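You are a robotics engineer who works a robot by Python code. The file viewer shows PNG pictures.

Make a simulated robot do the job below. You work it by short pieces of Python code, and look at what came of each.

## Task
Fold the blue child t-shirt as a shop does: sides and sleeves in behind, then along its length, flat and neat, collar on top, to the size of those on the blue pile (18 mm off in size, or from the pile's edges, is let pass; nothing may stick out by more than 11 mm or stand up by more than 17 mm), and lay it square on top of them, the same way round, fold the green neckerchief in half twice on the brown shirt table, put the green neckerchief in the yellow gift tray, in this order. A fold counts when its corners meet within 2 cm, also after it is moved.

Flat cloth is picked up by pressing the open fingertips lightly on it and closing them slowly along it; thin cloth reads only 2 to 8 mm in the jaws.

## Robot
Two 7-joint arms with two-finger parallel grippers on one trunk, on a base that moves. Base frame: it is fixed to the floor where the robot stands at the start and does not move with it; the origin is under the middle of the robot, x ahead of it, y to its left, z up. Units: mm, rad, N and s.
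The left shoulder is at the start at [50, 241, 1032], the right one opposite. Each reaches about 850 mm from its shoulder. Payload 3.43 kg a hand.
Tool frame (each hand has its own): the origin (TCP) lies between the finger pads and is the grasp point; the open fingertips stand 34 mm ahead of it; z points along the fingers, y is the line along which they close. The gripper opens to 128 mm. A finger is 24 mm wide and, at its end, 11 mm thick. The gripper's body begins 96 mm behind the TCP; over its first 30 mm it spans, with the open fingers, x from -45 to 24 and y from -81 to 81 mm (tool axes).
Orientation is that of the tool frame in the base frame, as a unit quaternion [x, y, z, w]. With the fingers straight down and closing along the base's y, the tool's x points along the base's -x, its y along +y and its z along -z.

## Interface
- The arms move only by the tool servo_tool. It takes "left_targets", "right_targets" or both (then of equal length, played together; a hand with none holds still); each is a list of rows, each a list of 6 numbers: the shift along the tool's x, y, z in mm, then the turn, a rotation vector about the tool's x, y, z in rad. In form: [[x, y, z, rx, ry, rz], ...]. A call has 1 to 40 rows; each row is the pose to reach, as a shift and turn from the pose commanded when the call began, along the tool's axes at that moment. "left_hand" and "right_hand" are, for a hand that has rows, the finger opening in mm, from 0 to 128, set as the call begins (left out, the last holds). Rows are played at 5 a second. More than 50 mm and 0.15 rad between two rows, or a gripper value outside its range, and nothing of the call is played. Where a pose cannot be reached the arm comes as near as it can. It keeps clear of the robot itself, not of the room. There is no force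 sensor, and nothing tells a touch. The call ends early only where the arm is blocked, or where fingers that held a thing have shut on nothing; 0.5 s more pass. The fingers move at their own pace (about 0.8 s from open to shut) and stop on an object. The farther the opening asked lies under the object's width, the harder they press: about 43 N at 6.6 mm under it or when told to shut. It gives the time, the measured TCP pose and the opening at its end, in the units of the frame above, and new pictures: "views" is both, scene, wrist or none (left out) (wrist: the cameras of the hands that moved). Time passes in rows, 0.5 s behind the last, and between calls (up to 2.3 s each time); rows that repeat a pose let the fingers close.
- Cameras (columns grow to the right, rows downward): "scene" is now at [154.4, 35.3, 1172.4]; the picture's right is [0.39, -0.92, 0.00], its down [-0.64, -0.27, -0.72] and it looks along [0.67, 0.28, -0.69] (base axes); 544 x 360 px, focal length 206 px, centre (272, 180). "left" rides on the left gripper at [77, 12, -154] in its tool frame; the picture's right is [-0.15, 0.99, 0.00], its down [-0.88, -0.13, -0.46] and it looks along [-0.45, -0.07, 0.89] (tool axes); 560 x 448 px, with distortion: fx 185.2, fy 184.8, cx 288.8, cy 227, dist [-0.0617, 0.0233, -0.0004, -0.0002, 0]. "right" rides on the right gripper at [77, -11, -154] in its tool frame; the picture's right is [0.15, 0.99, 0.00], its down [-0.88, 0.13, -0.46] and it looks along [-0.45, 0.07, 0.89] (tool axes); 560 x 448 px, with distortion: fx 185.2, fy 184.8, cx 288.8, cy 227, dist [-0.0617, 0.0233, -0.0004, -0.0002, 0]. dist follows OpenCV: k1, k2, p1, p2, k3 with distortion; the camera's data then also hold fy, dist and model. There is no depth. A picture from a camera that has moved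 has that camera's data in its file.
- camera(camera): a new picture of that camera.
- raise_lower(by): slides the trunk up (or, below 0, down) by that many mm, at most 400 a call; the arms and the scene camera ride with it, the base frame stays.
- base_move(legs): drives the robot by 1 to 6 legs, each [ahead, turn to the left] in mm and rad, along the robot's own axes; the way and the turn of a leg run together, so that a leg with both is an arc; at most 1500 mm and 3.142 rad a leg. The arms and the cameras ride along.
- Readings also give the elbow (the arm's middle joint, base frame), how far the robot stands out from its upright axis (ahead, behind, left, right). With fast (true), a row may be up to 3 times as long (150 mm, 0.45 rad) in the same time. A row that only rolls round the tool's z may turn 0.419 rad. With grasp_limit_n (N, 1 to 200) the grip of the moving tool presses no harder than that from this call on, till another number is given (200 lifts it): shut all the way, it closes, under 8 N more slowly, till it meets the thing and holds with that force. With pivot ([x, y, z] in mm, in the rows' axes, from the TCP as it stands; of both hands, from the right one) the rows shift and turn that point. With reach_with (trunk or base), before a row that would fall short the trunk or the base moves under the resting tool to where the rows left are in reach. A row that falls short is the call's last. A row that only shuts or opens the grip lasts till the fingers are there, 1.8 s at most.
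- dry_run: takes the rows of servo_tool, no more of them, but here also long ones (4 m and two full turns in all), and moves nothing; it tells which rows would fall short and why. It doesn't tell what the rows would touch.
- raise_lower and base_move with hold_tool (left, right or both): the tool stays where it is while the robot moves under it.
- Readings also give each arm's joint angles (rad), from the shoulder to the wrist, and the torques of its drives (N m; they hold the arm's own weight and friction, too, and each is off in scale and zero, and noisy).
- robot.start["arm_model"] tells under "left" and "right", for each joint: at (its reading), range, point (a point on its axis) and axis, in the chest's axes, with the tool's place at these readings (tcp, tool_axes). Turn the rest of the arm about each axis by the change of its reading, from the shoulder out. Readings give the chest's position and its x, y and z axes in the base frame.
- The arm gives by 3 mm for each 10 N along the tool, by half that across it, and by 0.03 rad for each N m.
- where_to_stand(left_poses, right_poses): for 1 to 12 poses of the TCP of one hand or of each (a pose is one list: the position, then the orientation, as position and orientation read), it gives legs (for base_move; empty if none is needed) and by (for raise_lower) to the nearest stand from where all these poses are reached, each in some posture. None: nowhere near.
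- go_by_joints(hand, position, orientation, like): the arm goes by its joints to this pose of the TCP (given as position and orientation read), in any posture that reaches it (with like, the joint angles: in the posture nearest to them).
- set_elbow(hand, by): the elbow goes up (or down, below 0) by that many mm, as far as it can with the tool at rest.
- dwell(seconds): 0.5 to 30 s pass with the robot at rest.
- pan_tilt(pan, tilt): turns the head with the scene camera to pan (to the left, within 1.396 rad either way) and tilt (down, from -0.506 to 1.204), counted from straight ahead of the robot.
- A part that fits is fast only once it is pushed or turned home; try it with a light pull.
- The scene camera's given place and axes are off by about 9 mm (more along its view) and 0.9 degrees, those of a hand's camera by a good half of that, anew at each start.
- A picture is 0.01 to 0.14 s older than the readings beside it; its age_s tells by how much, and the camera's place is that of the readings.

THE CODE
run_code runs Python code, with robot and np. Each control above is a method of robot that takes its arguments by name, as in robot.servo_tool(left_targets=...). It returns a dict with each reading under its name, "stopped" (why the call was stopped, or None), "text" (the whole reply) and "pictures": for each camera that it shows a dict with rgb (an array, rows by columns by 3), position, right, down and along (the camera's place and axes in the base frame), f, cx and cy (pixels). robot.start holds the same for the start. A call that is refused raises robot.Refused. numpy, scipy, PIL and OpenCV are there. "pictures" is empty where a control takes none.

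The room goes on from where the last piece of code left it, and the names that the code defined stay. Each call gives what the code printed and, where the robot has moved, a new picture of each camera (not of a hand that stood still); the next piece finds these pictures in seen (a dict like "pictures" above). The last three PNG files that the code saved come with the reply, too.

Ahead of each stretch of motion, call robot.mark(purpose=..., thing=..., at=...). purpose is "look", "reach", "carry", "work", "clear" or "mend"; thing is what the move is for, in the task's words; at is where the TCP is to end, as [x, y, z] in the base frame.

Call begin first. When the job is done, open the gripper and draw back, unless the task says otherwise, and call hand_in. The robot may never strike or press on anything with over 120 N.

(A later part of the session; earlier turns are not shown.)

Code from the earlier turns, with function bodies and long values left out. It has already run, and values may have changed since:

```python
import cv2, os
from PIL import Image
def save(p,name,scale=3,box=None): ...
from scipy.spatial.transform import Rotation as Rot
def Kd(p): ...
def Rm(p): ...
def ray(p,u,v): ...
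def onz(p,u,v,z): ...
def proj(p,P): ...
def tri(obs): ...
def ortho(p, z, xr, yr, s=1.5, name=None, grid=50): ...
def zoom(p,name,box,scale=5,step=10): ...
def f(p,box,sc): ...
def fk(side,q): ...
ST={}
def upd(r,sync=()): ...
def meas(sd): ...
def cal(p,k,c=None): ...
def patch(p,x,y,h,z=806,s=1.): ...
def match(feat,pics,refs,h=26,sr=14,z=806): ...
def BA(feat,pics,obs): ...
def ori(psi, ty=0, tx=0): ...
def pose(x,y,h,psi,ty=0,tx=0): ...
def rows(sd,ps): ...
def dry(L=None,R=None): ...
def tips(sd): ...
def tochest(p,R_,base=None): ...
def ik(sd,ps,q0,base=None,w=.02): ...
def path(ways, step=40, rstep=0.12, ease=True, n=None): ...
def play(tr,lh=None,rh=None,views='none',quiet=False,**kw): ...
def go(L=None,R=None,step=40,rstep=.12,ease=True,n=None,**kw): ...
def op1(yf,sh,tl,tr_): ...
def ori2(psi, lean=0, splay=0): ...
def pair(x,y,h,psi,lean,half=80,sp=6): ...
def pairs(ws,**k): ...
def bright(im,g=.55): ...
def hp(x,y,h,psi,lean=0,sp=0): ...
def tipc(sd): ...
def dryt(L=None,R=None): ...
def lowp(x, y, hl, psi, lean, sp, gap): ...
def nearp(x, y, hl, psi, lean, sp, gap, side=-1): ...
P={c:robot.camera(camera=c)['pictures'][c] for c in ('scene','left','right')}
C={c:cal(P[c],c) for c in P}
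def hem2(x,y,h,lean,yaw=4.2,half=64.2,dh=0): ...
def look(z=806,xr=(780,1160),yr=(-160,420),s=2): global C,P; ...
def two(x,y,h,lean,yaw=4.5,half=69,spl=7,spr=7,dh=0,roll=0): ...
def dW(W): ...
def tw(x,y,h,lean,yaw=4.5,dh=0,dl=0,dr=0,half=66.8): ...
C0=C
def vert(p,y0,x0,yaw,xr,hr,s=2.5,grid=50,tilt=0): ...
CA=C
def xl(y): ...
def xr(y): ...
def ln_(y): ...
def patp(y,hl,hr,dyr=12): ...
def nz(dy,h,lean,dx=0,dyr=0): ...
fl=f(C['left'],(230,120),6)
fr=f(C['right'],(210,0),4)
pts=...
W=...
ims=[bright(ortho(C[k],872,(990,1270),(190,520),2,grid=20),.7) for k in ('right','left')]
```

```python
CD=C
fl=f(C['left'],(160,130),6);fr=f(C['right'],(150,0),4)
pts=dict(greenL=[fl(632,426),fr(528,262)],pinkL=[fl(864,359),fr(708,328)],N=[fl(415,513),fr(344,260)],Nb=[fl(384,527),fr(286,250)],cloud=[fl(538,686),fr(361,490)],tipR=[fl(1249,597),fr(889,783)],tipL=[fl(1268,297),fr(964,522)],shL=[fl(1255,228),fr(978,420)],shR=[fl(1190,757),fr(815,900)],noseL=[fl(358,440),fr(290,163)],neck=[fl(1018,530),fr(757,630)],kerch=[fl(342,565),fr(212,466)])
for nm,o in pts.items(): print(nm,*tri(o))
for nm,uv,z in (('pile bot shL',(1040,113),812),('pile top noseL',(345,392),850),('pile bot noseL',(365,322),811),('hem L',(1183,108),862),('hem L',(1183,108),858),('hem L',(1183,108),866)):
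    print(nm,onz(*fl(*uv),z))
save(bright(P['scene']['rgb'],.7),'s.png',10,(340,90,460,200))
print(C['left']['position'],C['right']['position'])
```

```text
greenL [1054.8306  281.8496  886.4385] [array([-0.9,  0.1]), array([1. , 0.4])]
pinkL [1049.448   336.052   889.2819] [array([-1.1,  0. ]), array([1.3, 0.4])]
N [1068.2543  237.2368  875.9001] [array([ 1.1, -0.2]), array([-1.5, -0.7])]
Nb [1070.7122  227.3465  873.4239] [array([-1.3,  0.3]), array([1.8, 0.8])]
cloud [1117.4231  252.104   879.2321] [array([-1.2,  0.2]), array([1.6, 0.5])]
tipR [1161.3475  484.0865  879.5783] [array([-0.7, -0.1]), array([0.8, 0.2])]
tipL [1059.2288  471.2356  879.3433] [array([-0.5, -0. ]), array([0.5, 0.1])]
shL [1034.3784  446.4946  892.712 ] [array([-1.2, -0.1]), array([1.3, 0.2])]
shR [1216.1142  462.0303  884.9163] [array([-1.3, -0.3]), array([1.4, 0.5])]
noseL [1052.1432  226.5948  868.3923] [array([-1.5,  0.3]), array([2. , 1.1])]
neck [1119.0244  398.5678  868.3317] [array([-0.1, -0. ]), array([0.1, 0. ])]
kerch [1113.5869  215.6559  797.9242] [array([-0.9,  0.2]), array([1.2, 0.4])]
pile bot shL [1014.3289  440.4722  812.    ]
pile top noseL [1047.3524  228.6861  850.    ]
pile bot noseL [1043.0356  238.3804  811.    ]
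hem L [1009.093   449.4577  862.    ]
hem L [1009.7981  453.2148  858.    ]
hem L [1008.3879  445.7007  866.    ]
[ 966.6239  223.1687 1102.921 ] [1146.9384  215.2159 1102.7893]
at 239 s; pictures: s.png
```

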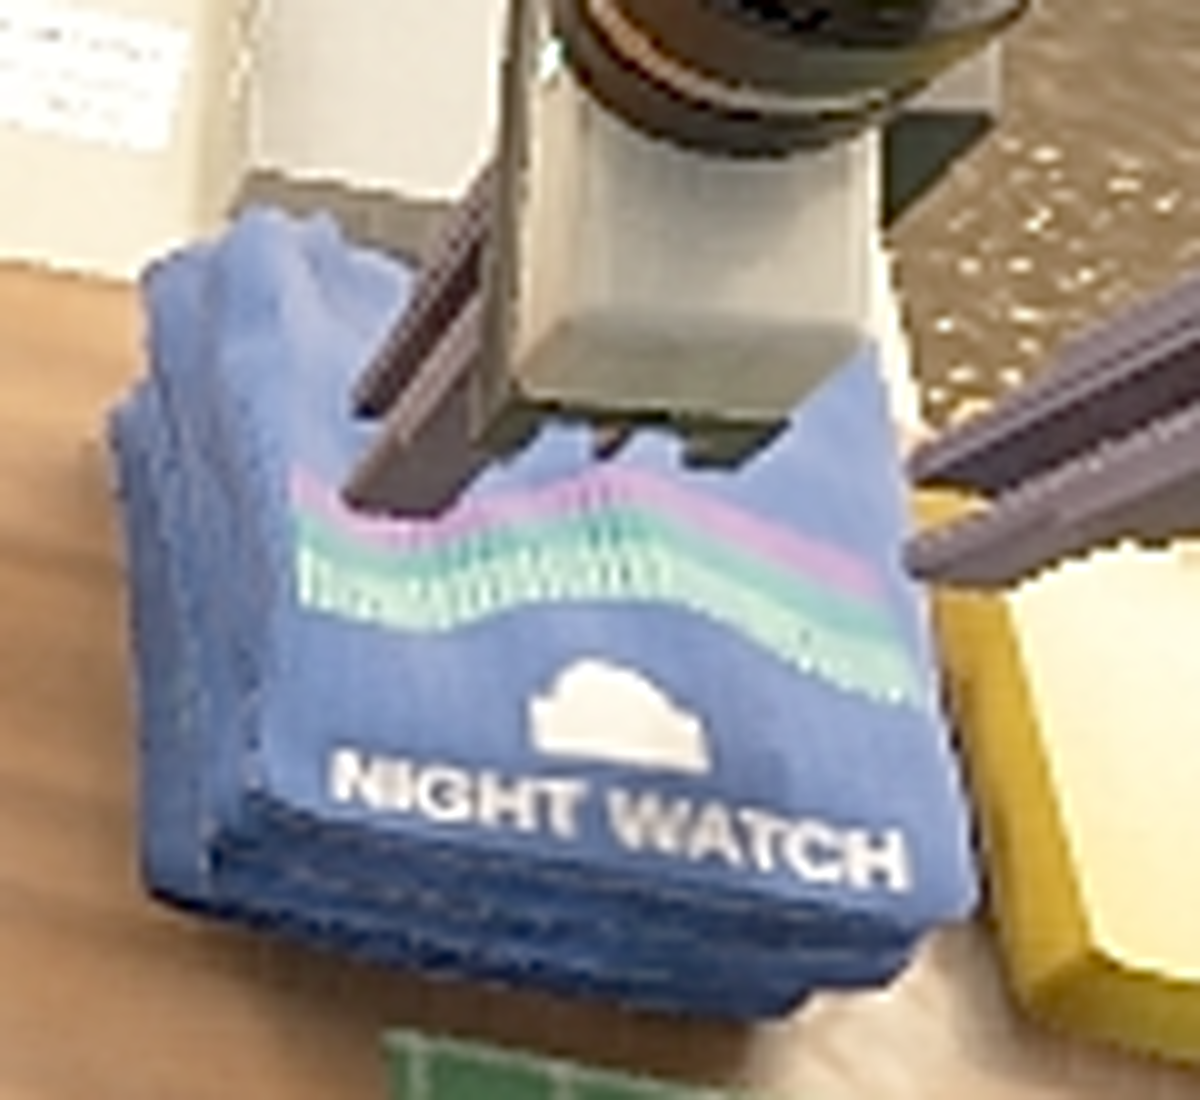

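```python
def LP(x,y,hl,lean=46,psi=176,sp=-4): return lowp(x,y,hl,psi,lean,sp,0)
def RP(x,y,hl,lean=46,psi=183,sp=0): return lowp(x,y,hl,psi,lean,sp,0)
L1=[LP(1049,400,118,40),LP(1047,450,108),LP(1047,451,97)]
R1=[RP(1232,410,118,40),RP(1243,456,95),RP(1242,457,61)]
L2=[LP(1044,451,91),LP(1039,451,84),LP(1035,451,76),LP(1034,451,68),LP(1034,451,67),LP(1034,451,80),LP(1035,445,100),LP(1040,420,122,43)]
R2=[RP(1236,457,61),RP(1230,457,61),RP(1225,457,61),RP(1222,457,61),RP(1222,457,61),RP(1227,457,63),RP(1230,450,92),RP(1220,428,122,43)]
print(dryt(L1+L2,R1+R2))
```

```text
left hand would fall short: row 2, 3, 4, 5, 6, 7, 8, 9 (row 2: the arm would meet the robot's body; short by 18.0 mm and 0.035 rad; another posture of the arm reaches the last pose; with reach_with the robot looks for a place from which the rows are in reach)
at 239 s; pictures: scene
```

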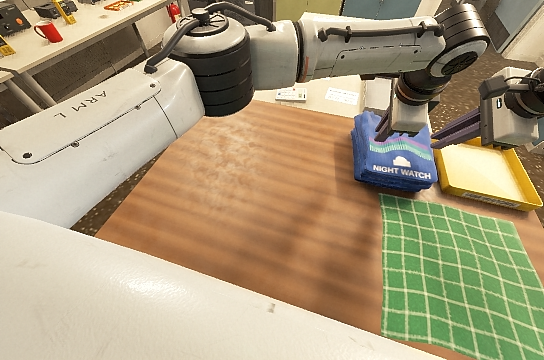

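```python
for psi,ln in ((166,46),(160,46),(164,50)):
    def LP(x,y,hl,lean=ln,psi=psi,sp=0): return lowp(x+2,y,hl,psi,lean,sp,0)
    L1=[LP(1049,400,118,40),LP(1047,450,108),LP(1047,451,97)]
    L2=[LP(1044,451,91),LP(1039,451,84),LP(1035,451,76),LP(1034,451,68),LP(1034,451,67),LP(1034,451,80),LP(1035,445,100),LP(1040,420,122,43)]
    t=dryt(L1+L2,R1+R2);print(psi,ln,t[:200])
    if t.startswith('every'): break
```

```text
166 46 left hand would fall short: row 2, 3, 4, 5, 7, 8 (row 2: the arm would meet the robot's body; short by 6.0 mm and 0.017 rad; another posture of the arm reaches the last pose; with reach_with the robot
160 46 every row is in reach
at 239 s; pictures: scene
```

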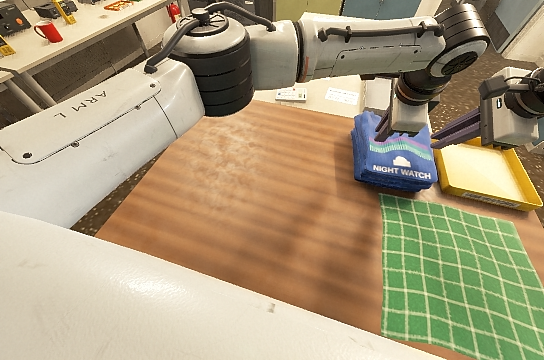

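```python
def LP(x,y,hl,lean=46,psi=160,sp=0): return lowp(x+3,y,hl,psi,lean,sp,0)
L1=[LP(1049,400,120,40,166),LP(1047,449,108),LP(1047,450,97)]
L2=[LP(1044,450,91),LP(1039,450,84),LP(1035,450,76),LP(1034,450,68),LP(1034,450,67),LP(1034,450,80),LP(1035,444,100),LP(1040,420,122,43,163)]
robot.mark(purpose='work',thing='blue child t-shirt',at=[1029,427,900])
t0=path({'left':L1,'right':R1},step=26,rstep=.1)
tr={'left':t0['left']+L2,'right':t0['right']+R2}
print(dryt(tr['left'],tr['right']))
r=play(tr,lh=0,rh=0)
print(ST['right_elbow'])
look()
save(bright(P['left']['rgb'],.7),'l.png',6,(130,140,380,330))
save(bright(P['right']['rgb'],.7),'r.png',4,(90,0,380,280))
ims=[bright(ortho(C[k],878,(990,1270),(190,520),2,grid=20),.7) for k in ('right','left')]
Image.fromarray(np.hstack(ims)).save('o3.png')
```

```text
every row is in reach
left t 243.1 tips [1043.3  418.6  128.2] err [ 0.4 -1.2 -1.2] rot 0.006 gap 0.0 q [1.543, -0.164, -1.672, 0.74, 1.11, -0.904, -0.764] tq [22.95, -1.14, 3.21, -0.71]
right t 243.1 tips [1221.4  427.3  128.6] err [ 1.4 -0.6 -0.9] rot 0.004 gap 0.0 q [1.002, 0.545, -0.654, 1.312, -2.489, 1.234, -1.222] tq [13.86, 1.62, 6.31, 3.78]
[1329.0, -24.0, 1029.0]
at 243 s; pictures: scene, right, left, l.png, r.png, o3.png
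```

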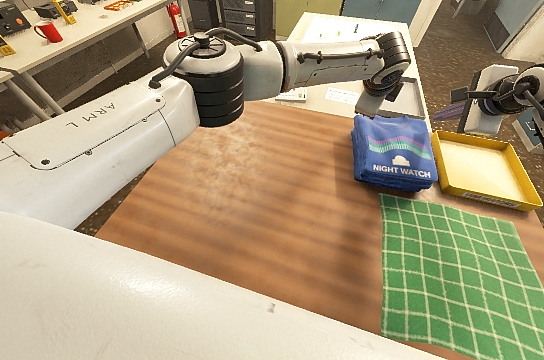

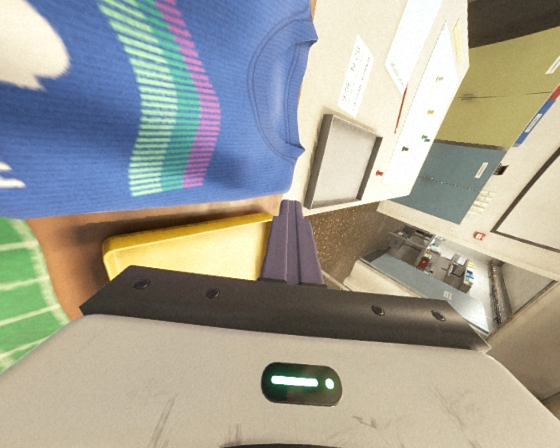

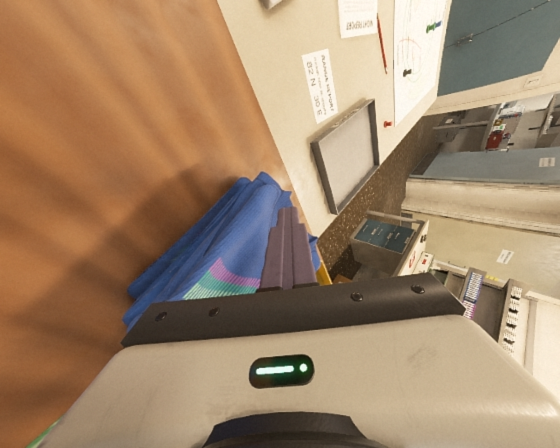

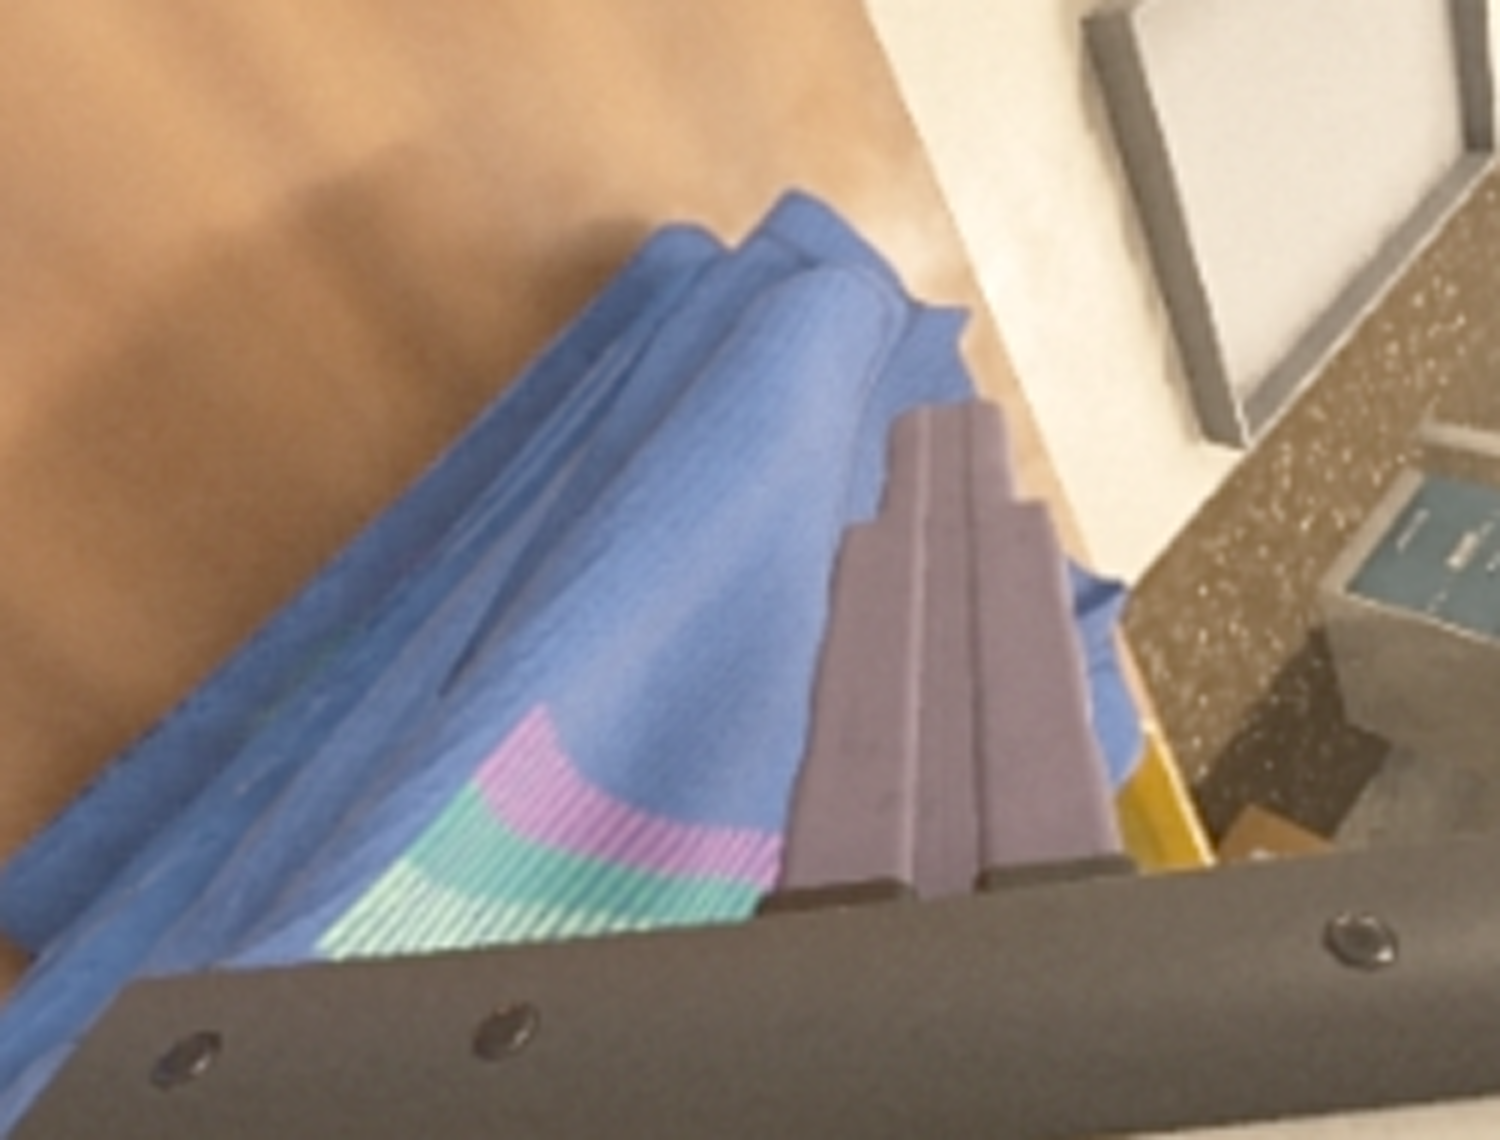

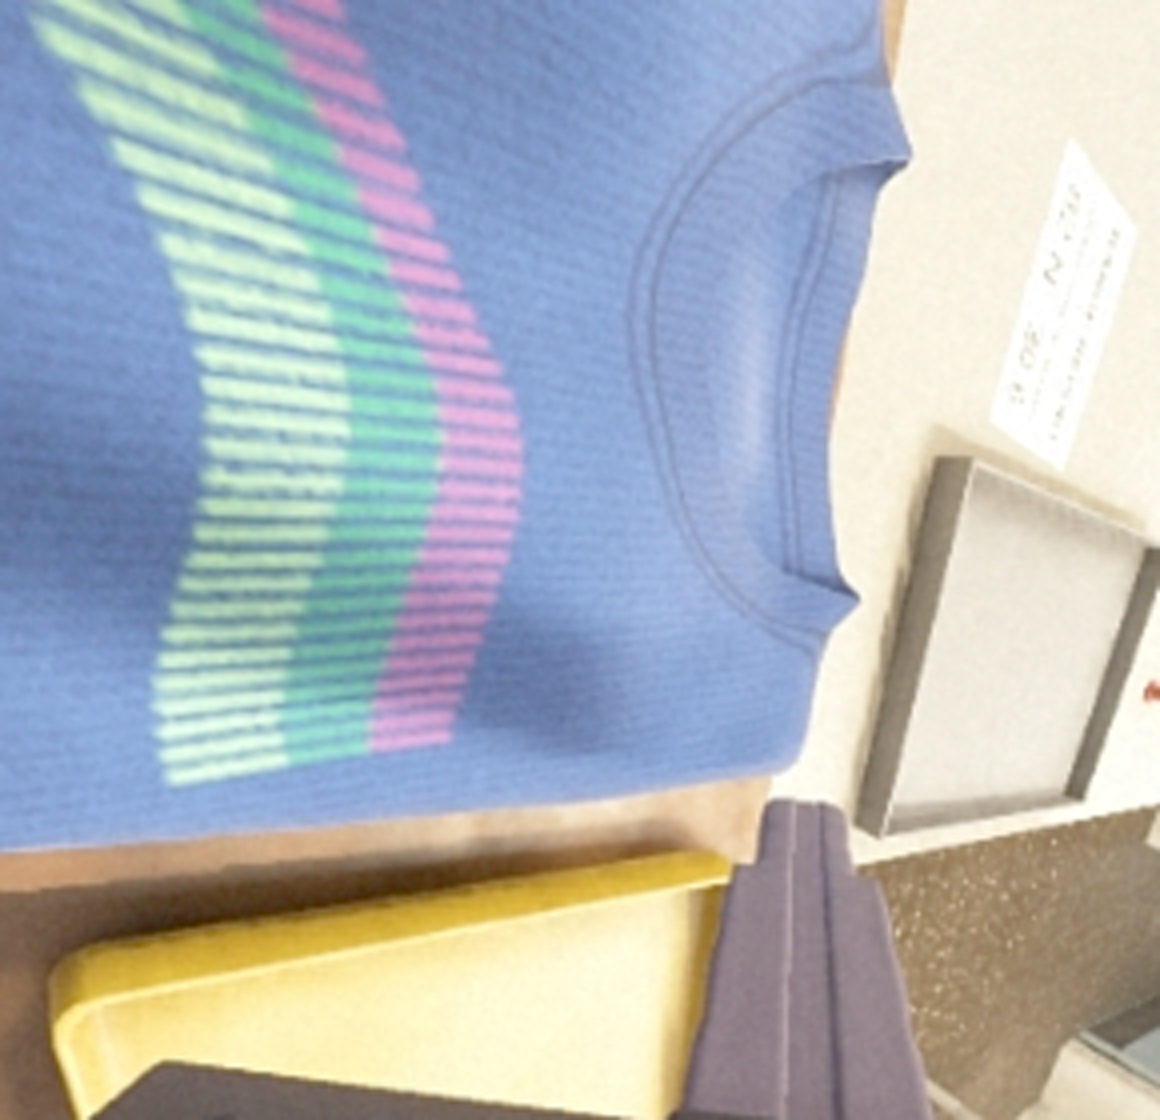

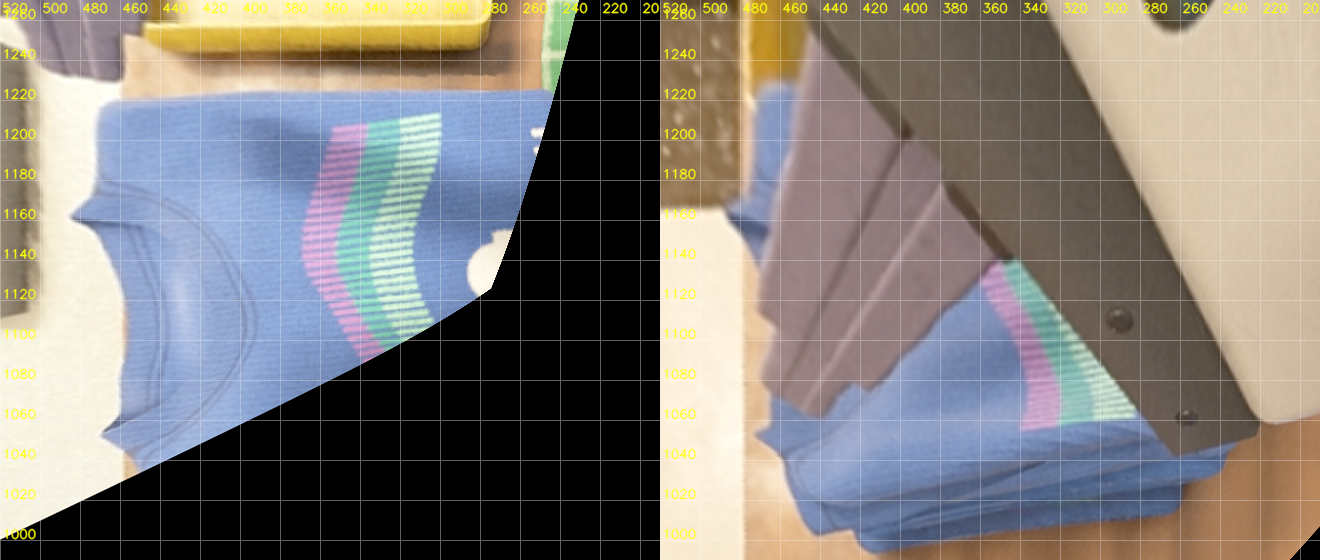

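```python
CE=C
fl=f(C['left'],(130,140),6);fr=f(C['right'],(90,0),4)
for nm,o in dict(tipR=[fl(1126,586),fr(859,600)],tipL=[fl(970,311),fr(913,157)]).items(): print(nm,*tri(o))
Image.fromarray(np.hstack([cv2.resize(bright(c['scene']['rgb'],.7)[100:200,340:450],None,fx=8,fy=8,interpolation=cv2.INTER_CUBIC) for c in (CD,CE)])).save('s.png')
for nm,uv,z in (('pile bot shL',(668,226),812),('hem L',(792,189),862),('hem L',(792,189),858),('sh edge',(800,275),878),('sh edge',(800,275),872),('shL',(850,268),885)):
    print(nm,onz(*fl(*uv),z))
print(C['left']['position'],C['right']['position'])
```

```text
tipR [1161.4406  485.1971  878.4902] [array([-0.6,  0.1]), array([0.8, 0.3])]
tipL [1052.0622  471.1938  877.8885] [array([-0.6,  0.1]), array([0.8, 0.4])]
pile bot shL [1014.9632  443.0245  812.    ]
hem L [1008.0962  451.7031  862.    ]
hem L [1009.5555  454.0117  858.    ]
sh edge [1018.2219  435.0329  878.    ]
sh edge [1020.8952  438.2701  872.    ]
shL [1020.7759  442.6693  885.    ]
[ 930.112   328.3352 1075.7576] [1153.6387  290.0621 1054.3607]
at 243 s; pictures: s.png
```

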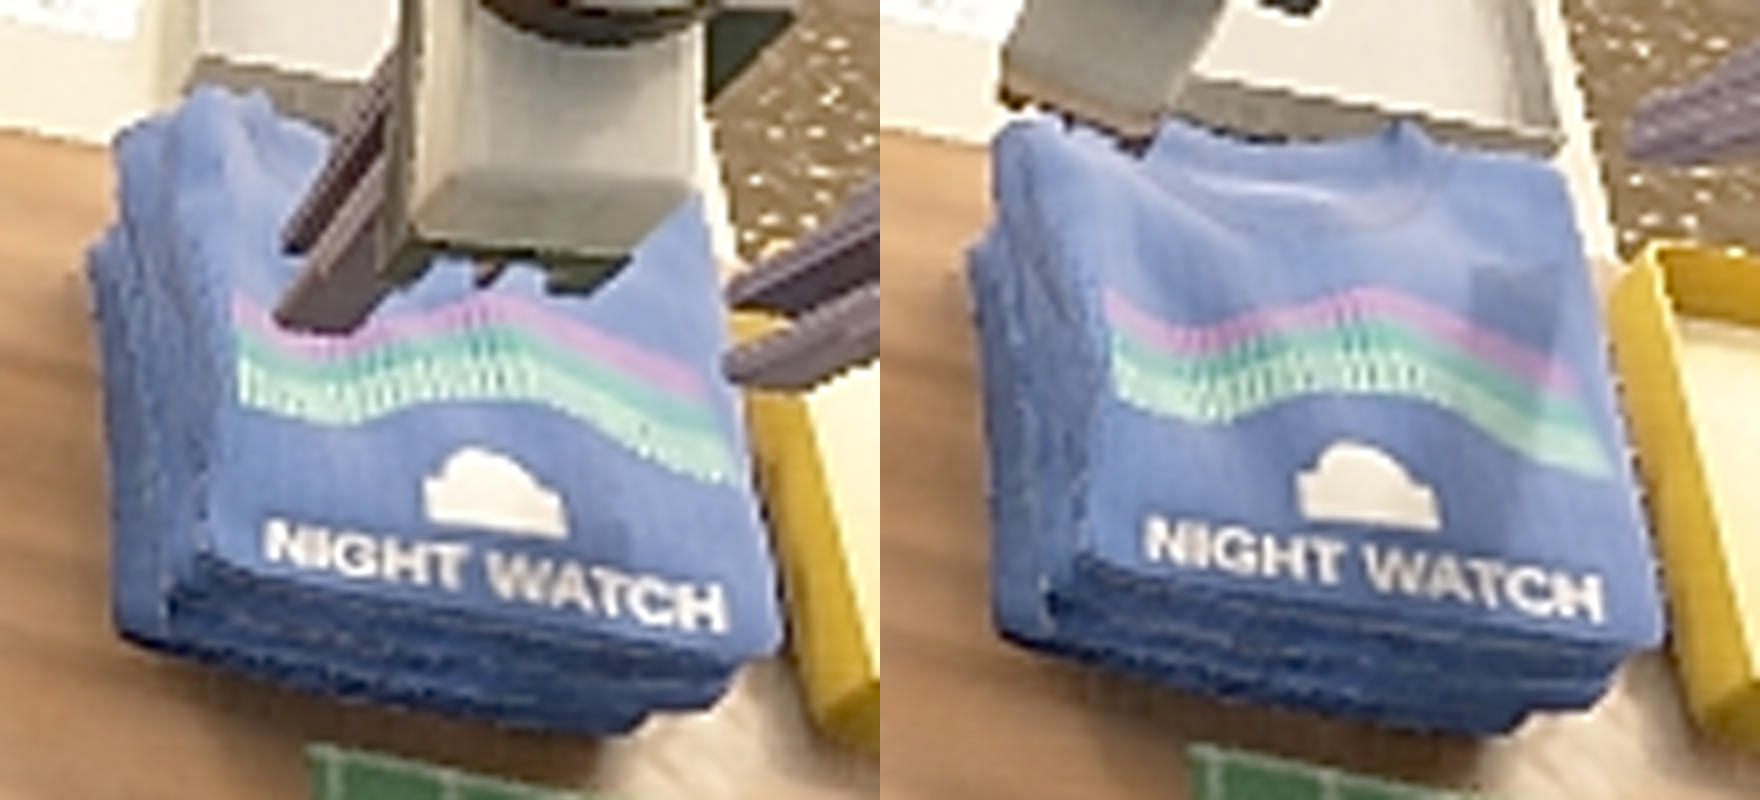

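```python
L1=[LP(1041,442,108),LP(1041,444,92)]
R1=[RP(1237,448,100),RP(1237,452,61)]
L2=[LP(1041,444,91),LP(1040,444,90),LP(1037,444,84),LP(1033,444,78),LP(1031,444,72),LP(1031,444,68),LP(1031,444,76),LP(1032,440,96),LP(1040,415,104,43,162)]
R2=[RP(1230,452,61),RP(1223,452,61),RP(1217,452,61),RP(1213,452,61),RP(1211,452,61),RP(1211,452,61),RP(1217,452,63),RP(1220,446,92),RP(1206,428,104,43)]
L3=[];R3=[]
for y,xl_,xr_,ln,ps in ((403,1042,1201,41,163),(366,1047,1205,35,168),(331,1053,1208,30,173)):
    for dy,dx,h in ((0,2,95),(0,0,80),(0,-1.5,67),(0,-1.5,67),(-2,-1,86),(-18,1,101)):
        L3.append(LP(xl_+dx,y+dy,h,ln,ps));R3.append(RP(xr_+dx,y+14+dy,h+1.5,ln))
L3+=[LP(1060,300,122,26,178),LP(1062,298,132,24,180)];R3+=[RP(1200,312,122,26,sp=4),RP(1196,310,132,24,sp=6)]
t0=path({'left':L1,'right':R1},step=22,rstep=.1)
tr={'left':t0['left']+L2+L3,'right':t0['right']+R2+R3}
print(len(tr['left']),dryt(tr['left'],tr['right']))
```

```text
34 every row is in reach
at 243 s; pictures: scene
```

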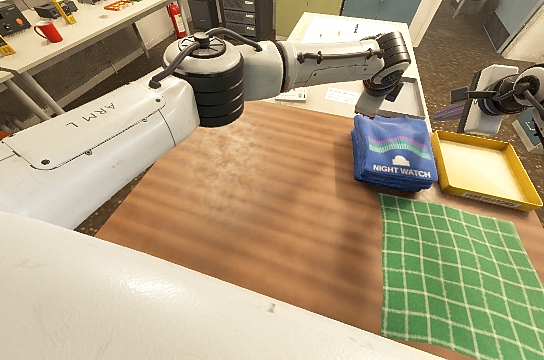

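```python
robot.mark(purpose='work',thing='blue child t-shirt',at=[1052,314,900])
r=play(tr)
print(ST['right_elbow'])
look()
save(bright(P['left']['rgb'],.7),'l.png',6,(160,130,400,320))
save(bright(P['right']['rgb'],.7),'r.png',4,(150,0,440,280))
ims=[bright(ortho(C[k],878,(990,1270),(190,520),2,grid=20),.7) for k in ('right','left')]
Image.fromarray(np.hstack(ims)).save('o3.png')
```

```text
left t 250.4 tips [1065.6  296.6  136.1] err [ 0.6 -1.3 -0.3] rot 0.006 gap 0.0 q [1.635, -0.309, -1.604, 0.768, 1.283, -1.386, -0.461] tq [20.91, 0.13, 2.77, -0.42]
right t 250.4 tips [1196.1  309.3  137.4] err [ 0.  -0.8 -0.2] rot 0.004 gap 0.0 q [1.005, 0.616, -0.592, 1.543, -2.227, 1.693, -1.14] tq [11.89, 2.48, 6.59, 3.44]
[1349.0, -33.0, 1036.0]
at 250 s; pictures: scene, right, left, l.png, r.png, o3.png
```

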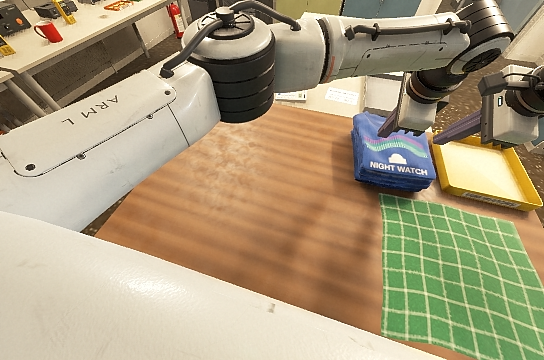

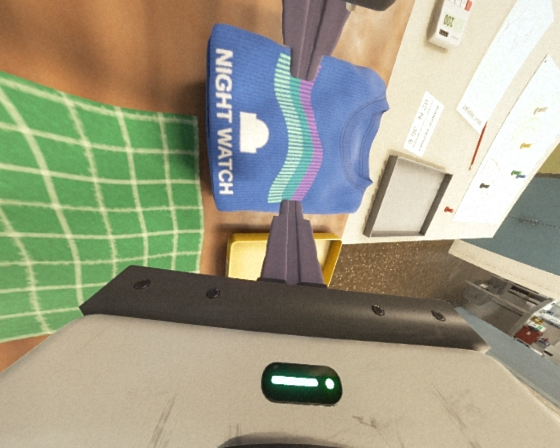

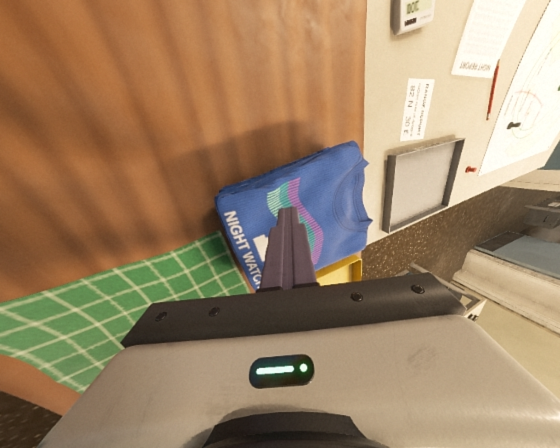

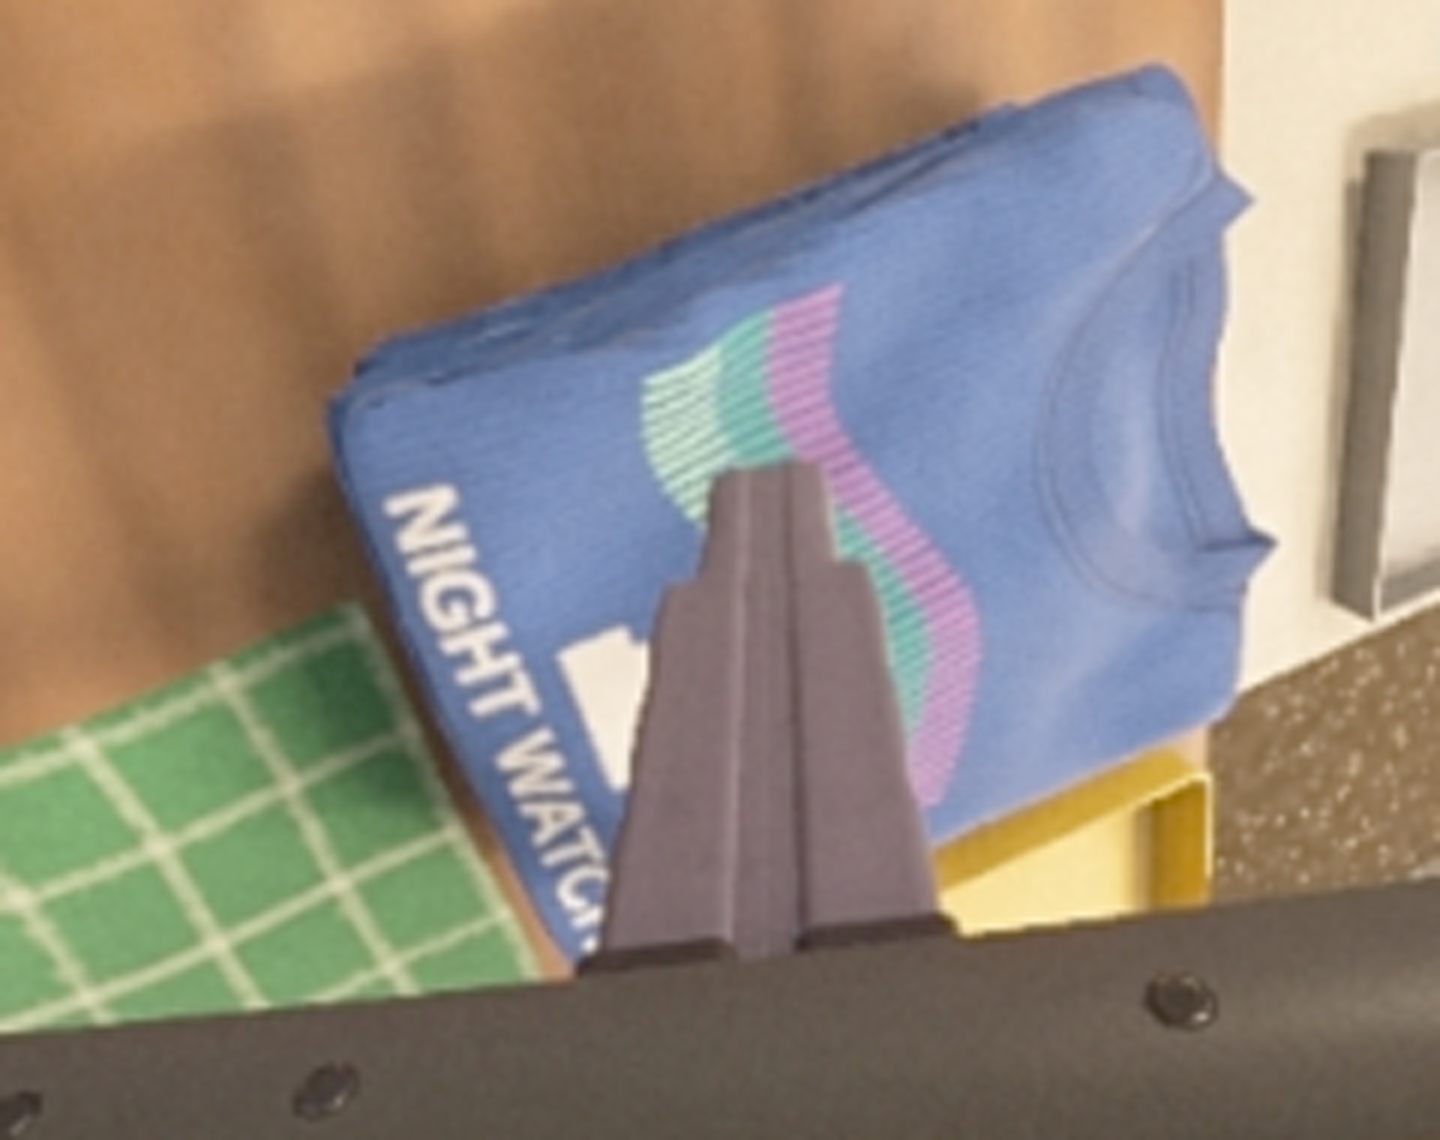

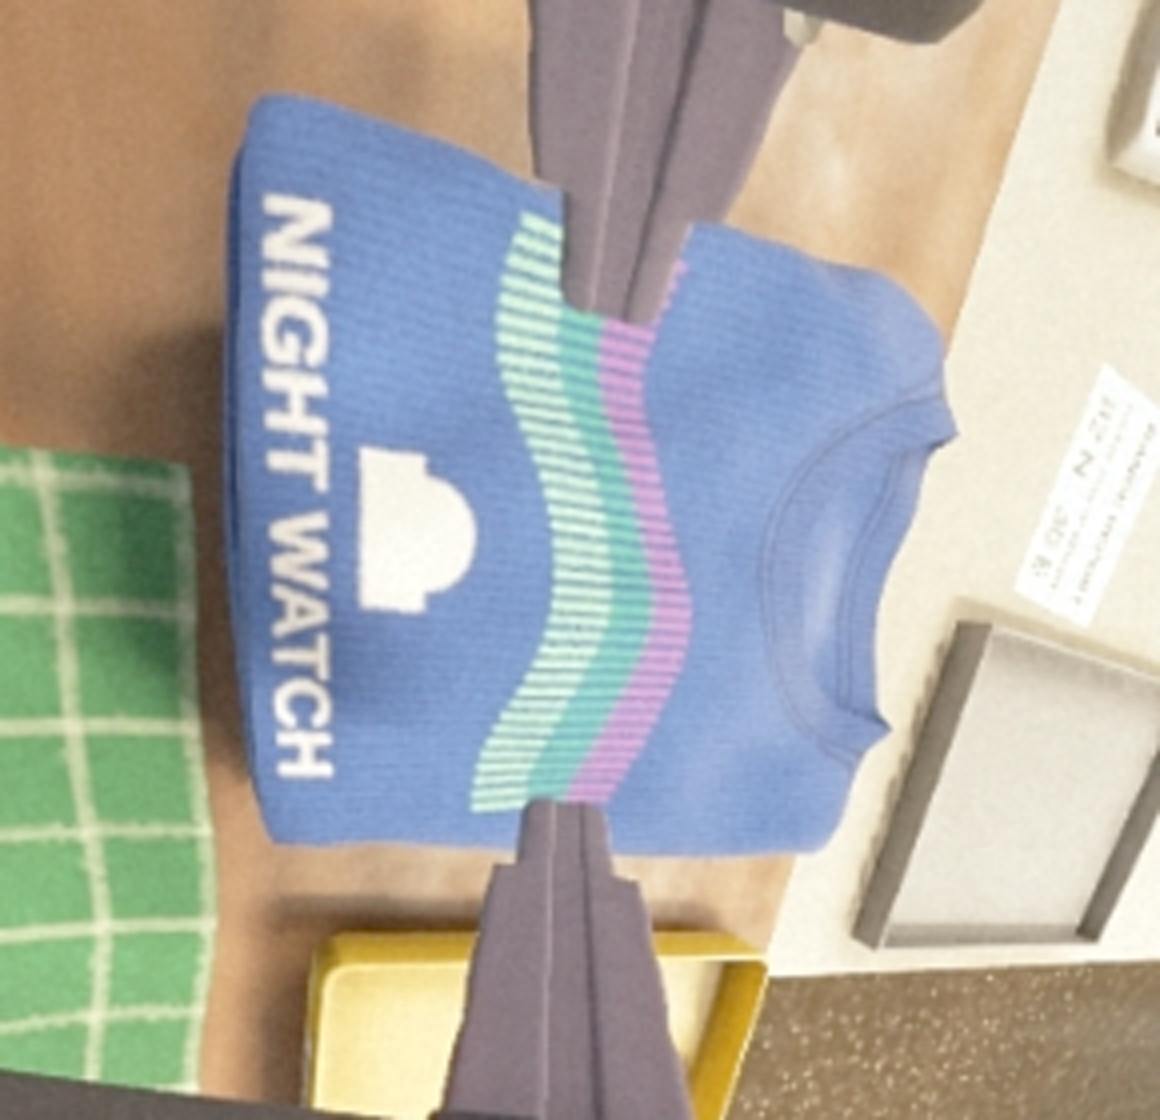

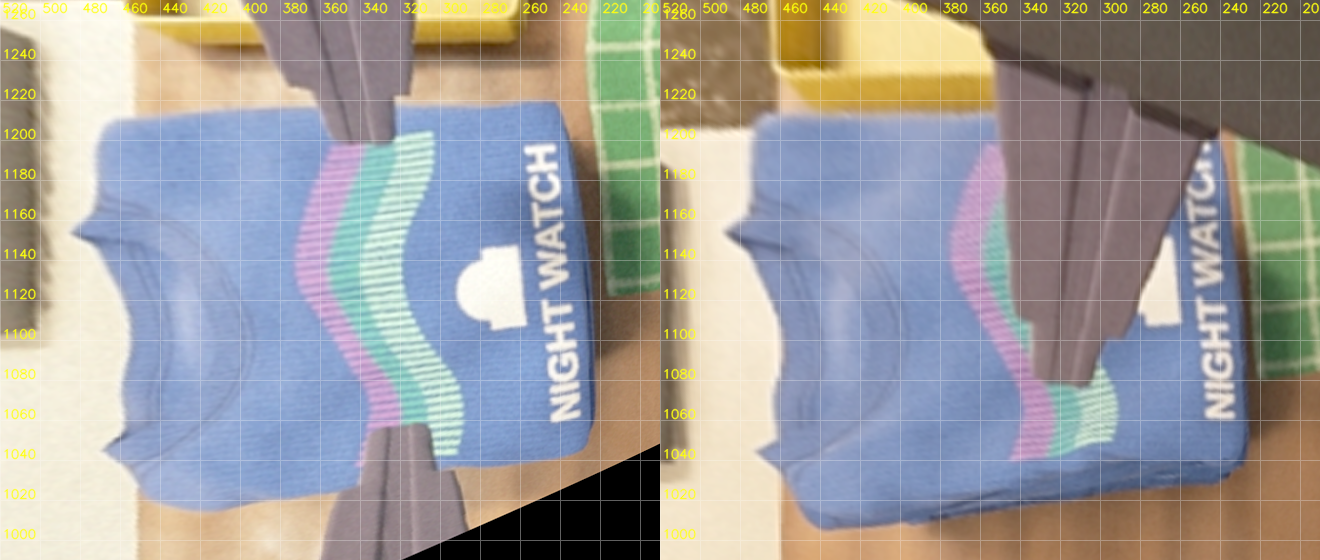

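```python
CF=C
fl=f(C['left'],(160,130),6);fr=f(C['right'],(150,0),4)
pts=dict(greenL=[fl(643,380),fr(523,213)],pinkL=[fl(844,284),fr(689,263)],N=[fl(426,483),fr(331,205)],Nb=[fl(386,497),fr(264,196)],cloud=[fl(556,649),fr(360,448)],cloud2=[fl(627,627),fr(425,453)],tipR=[fl(1278,543),fr(891,729)],tipL=[fl(1254,200),fr(957,433)],shL=[fl(1195,120),fr(925,310)],shR=[fl(1228,715),fr(820,850)],noseL=[fl(352,402),fr(262,100)],neck=[fl(1036,455),fr(760,575)],pinkmid=[fl(980,640),fr(691,610)],kerch=[fl(360,600),fr(189,466)])
for nm,o in pts.items(): print(nm,*tri(o))
for nm,uv,z in (('pile bot shL',(1010,104),812),('pile top noseL',(332,400),850),('pile bot noseL',(362,358),811),('hem L',(1160,64),862),('hem L',(1160,64),866)):
    print(nm,onz(*fl(*uv),z))
Image.fromarray(np.hstack([cv2.resize(bright(c['scene']['rgb'],.7)[100:200,340:450],None,fx=8,fy=8,interpolation=cv2.INTER_CUBIC) for c in (CE,CF)])).save('s.png')
print(C['left']['position'],C['right']['position'])
```

```text
greenL [1047.0711  289.863   886.9658] [array([-1. ,  0.1]), array([1.3, 0.5])]
pinkL [1038.3843  341.4984  882.9122] [array([-1.1,  0.1]), array([1.3, 0.4])]
N [1058.9551  243.1429  879.1914] [array([ 0.9, -0.1]), array([-1.2, -0.6])]
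Nb [1060.9083  231.6548  874.1022] [array([-1.4,  0.3]), array([2., 1.])]
cloud [1107.4572  258.0813  876.9945] [array([-1. ,  0.2]), array([1.3, 0.4])]
cloud2 [1105.1177  274.5975  882.0841] [array([-1.2,  0.2]), array([1.6, 0.5])]
tipR [1153.1598  486.3468  877.4397] [array([-0.7, -0.1]), array([0.8, 0.2])]
tipL [1043.7925  470.7467  877.0776] [array([-0.9, -0. ]), array([0.9, 0.2])]
shL [1018.2376  436.8196  884.5121] [array([-4.1,  0.3]), array([4.4, 0.6])]
shR [1207.9602  463.5854  881.6868] [array([-0.9, -0.1]), array([1. , 0.3])]
noseL [1040.9757  230.9576  866.6646] [array([-1.5,  0.3]), array([2.2, 1.3])]
neck [1107.4159  411.1898  857.2507] [array([0.1, 0. ]), array([-0.1, -0. ])]
pinkmid [1129.2853  356.8295  902.7669] [array([-1.6, -0. ]), array([1.9, 0.5])]
kerch [1113.6977  216.4182  796.9292] [array([-0.9,  0.2]), array([1.2, 0.4])]
pile bot shL [1014.4066  439.7019  812.    ]
pile top noseL [1043.392   228.9393  850.    ]
pile bot noseL [1043.6214  238.8714  811.    ]
hem L [1006.4746  453.3212  862.    ]
hem L [1006.1122  449.8082  866.    ]
[ 983.6243  231.8265 1114.1982] [1144.8779  218.6366 1105.2125]
at 250 s; pictures: s.png
```

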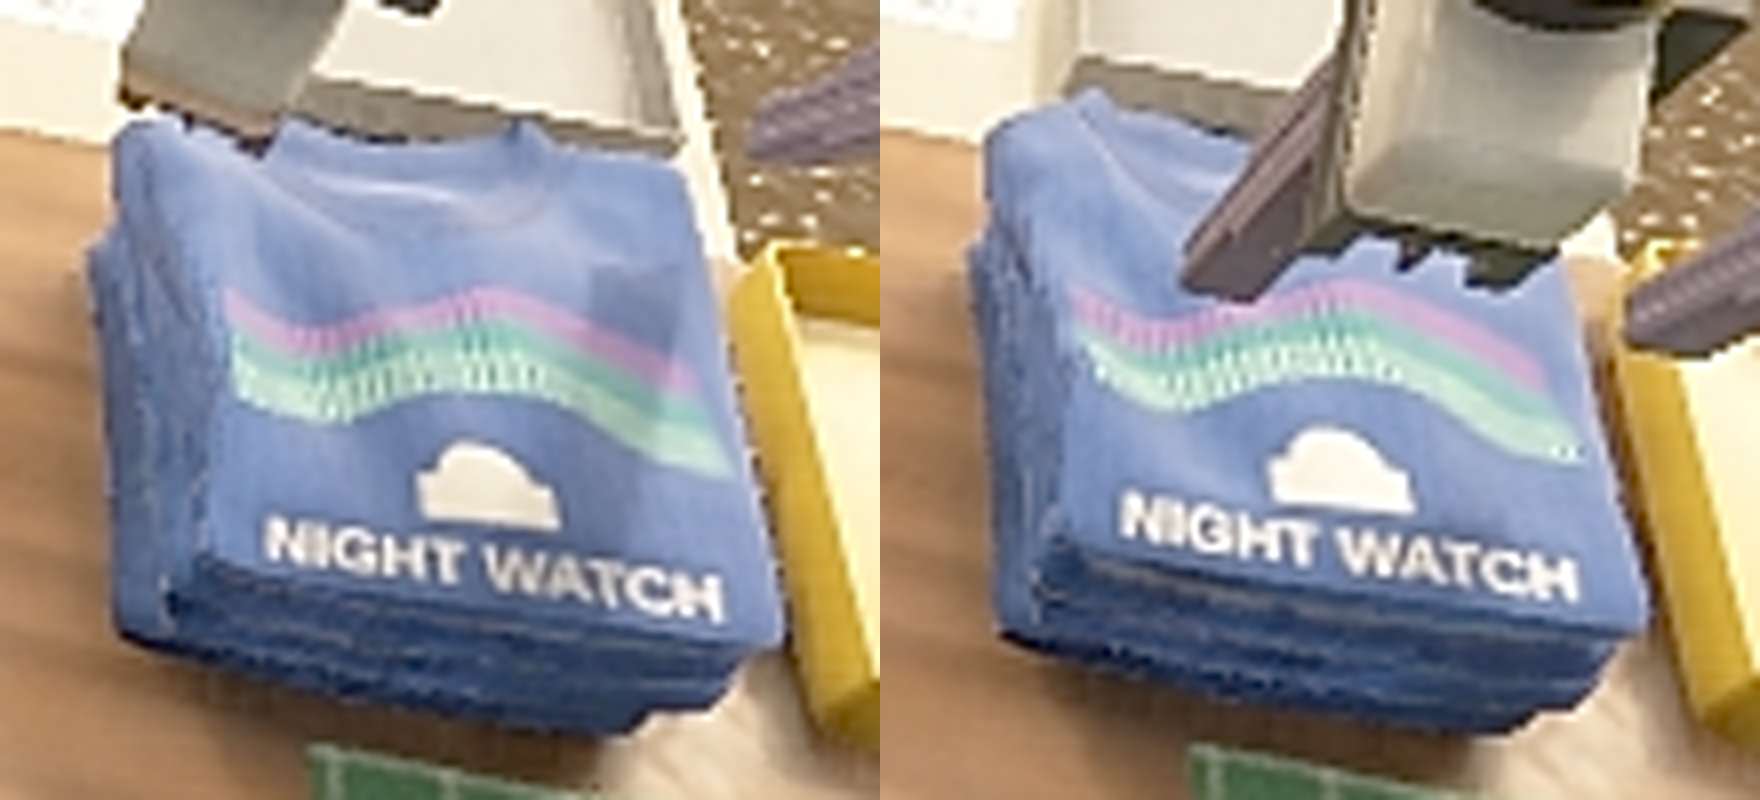

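```python
from scipy.optimize import least_squares
from scipy.ndimage import gaussian_filter, uniform_filter, median_filter
use=['greenL','pinkL','Nb','cloud','cloud2','tipR','tipL','kerch']
def adj(p,rv):
    q=dict(p);R2=Rot.from_rotvec(rv[:3]).as_matrix()@Rm(p);q['right'],q['down'],q['along']=R2
    q['position']=np.array(p['position'])+rv[3:6];return q
def res(v):
    A=adj(C['left'],v[:6]);B=adj(C['right'],v[6:]);o=[]
    for nm in use:
        (_,u1,v1),(_,u2,v2)=pts[nm]
        X,e=tri([(A,u1,v1),(B,u2,v2)])
        o+=list((proj(A,X)-[u1,v1])/.3)+list((proj(B,X)-[u2,v2])/.3)
        if nm=='kerch': o.append((X[2]-800.8)/1.)
    return np.r_[o,v[:3]/.004,v[3:6]/1.5,v[6:9]/.004,v[9:]/1.5]
sol=least_squares(res,np.zeros(12),x_scale=[.004]*3+[1.5]*3+[.004]*3+[1.5]*3);print(sol.x.round(4),sol.cost)
A=adj(C['left'],sol.x[:6]);B=adj(C['right'],sol.x[6:])
for nm in pts:
    (_,u1,v1),(_,u2,v2)=pts[nm];print(nm,*tri([(A,u1,v1),(B,u2,v2)]))
def sweep(A,B,xr=(1000,1230),yr=(220,500),zs=np.arange(858,906,1.),s=1.,win=17):
    sc=[]
    for z in zs:
        a=ortho(A,z,xr,yr,s,grid=0).astype(np.float32);b=ortho(B,z,xr,yr,s,grid=0).astype(np.float32)
        a=gaussian_filter(a,(.8,.8,0))-gaussian_filter(a,(5,5,0));b=gaussian_filter(b,(.8,.8,0))-gaussian_filter(b,(5,5,0))
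        n=uniform_filter((a*b).sum(2),win)/np.sqrt(uniform_filter((a*a).sum(2),win)*uniform_filter((b*b).sum(2),win)+1e-3)
        sc.append(n)
    sc=np.array(sc);return zs[sc.argmax(0)],sc.max(0),sc
Z,Q,S_=sweep(A,B)
im=ortho(B,882,(1000,1230),(220,500),4,grid=0).copy()
for i in range(6,Z.shape[0],11):
    for j in range(6,Z.shape[1],11):
        if Q[i,j]>.72: cv2.putText(im,str(int(Z[i,j]-800)),(j*4-10,i*4+5),0,.5,(255,0,0),1,cv2.LINE_AA)
Image.fromarray(im).save('hm.png')
```

```text
[ 0.0012  0.0014  0.0007  0.5262 -1.1662  0.108  -0.0001 -0.0012 -0.0016 -0.5262  1.1662  0.207 ] 2.733941322313323
greenL [1047.3999  289.232   889.3855] [array([ 0.2, -0. ]), array([-0.2, -0.1])]
pinkL [1038.8725  340.4164  885.259 ] [array([-0.,  0.]), array([0., 0.])]
N [1059.0689  242.9493  881.934 ] [array([ 2.1, -0.3]), array([-2.9, -1.5])]
Nb [1060.9705  231.5921  876.72  ] [array([-0.2,  0. ]), array([0.2, 0.1])]
cloud [1107.1051  257.6977  879.7199] [array([ 0.1, -0. ]), array([-0.1, -0. ])]
cloud2 [1104.8291  274.038   884.7494] [array([-0.1,  0. ]), array([0.2, 0.1])]
tipR [1152.458   483.0626  880.5168] [array([-0., -0.]), array([0., 0.])]
tipL [1044.3443  468.5382  879.3855] [array([0., 0.]), array([-0., -0.])]
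shL [1018.906   435.3733  886.3002] [array([-3. ,  0.2]), array([3.3, 0.4])]
shR [1206.2991  460.0762  885.1651] [array([-0.3, -0. ]), array([0.3, 0.1])]
noseL [1041.2308  230.9147  869.3684] [array([-0.3,  0.1]), array([0.4, 0.2])]
neck [1107.2309  408.9608  860.4361] [array([0.9, 0. ]), array([-1. , -0.3])]
pinkmid [1128.8514  355.2515  905.3902] [array([-0.7, -0. ]), array([0.9, 0.2])]
kerch [1113.1663  216.4819  800.66  ] [array([ 0.1, -0. ]), array([-0.1, -0. ])]
at 250 s; pictures: hm.png
```

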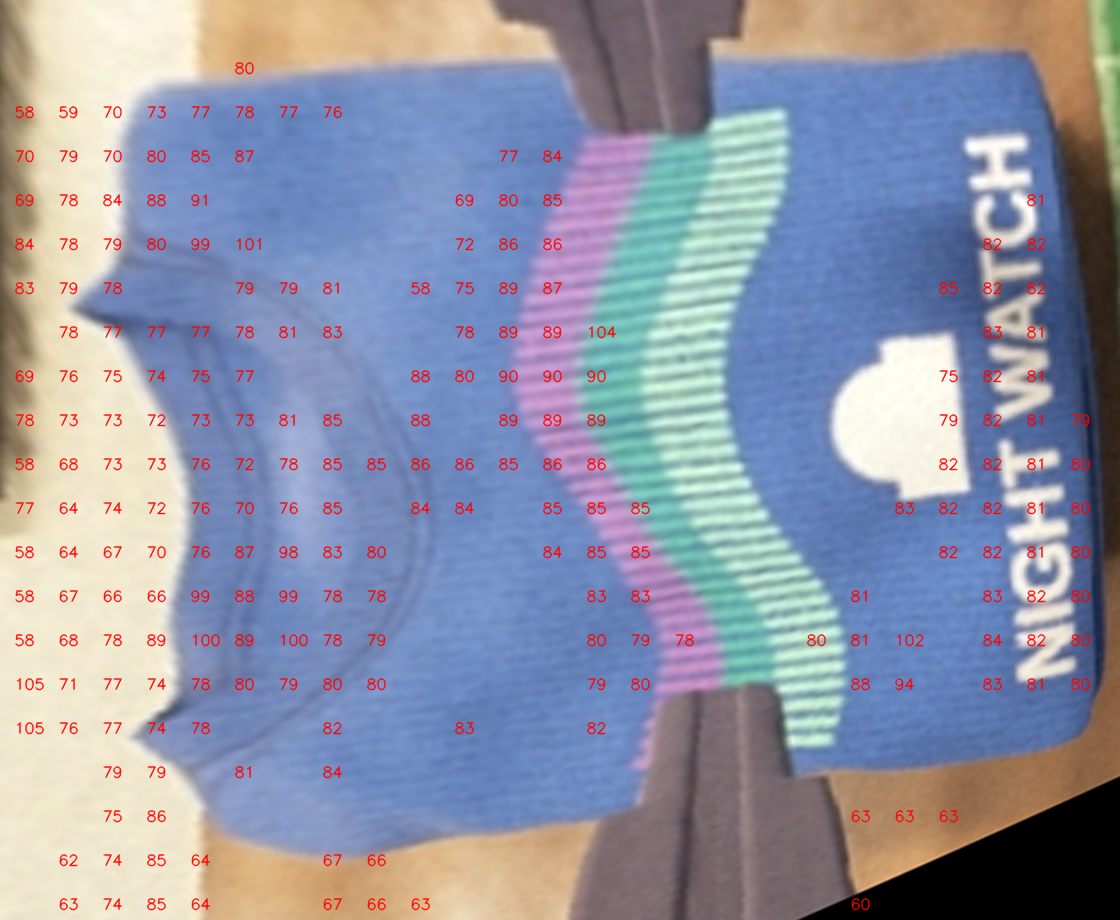

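```python
ims=[ortho(c,801,(1090,1480),(-140,260),1.7,grid=50) for c in (CF['scene'],CA['right'])]
Image.fromarray(np.hstack(ims)).save('o3.png')
ims=[ortho(c,801,(1090,1480),(-140,260),1.7,grid=50) for c in (C0['right'],C0['left'])]
Image.fromarray(np.hstack(ims)).save('o4.png')
```

```text
at 250 s; pictures: o3.png, o4.png
```

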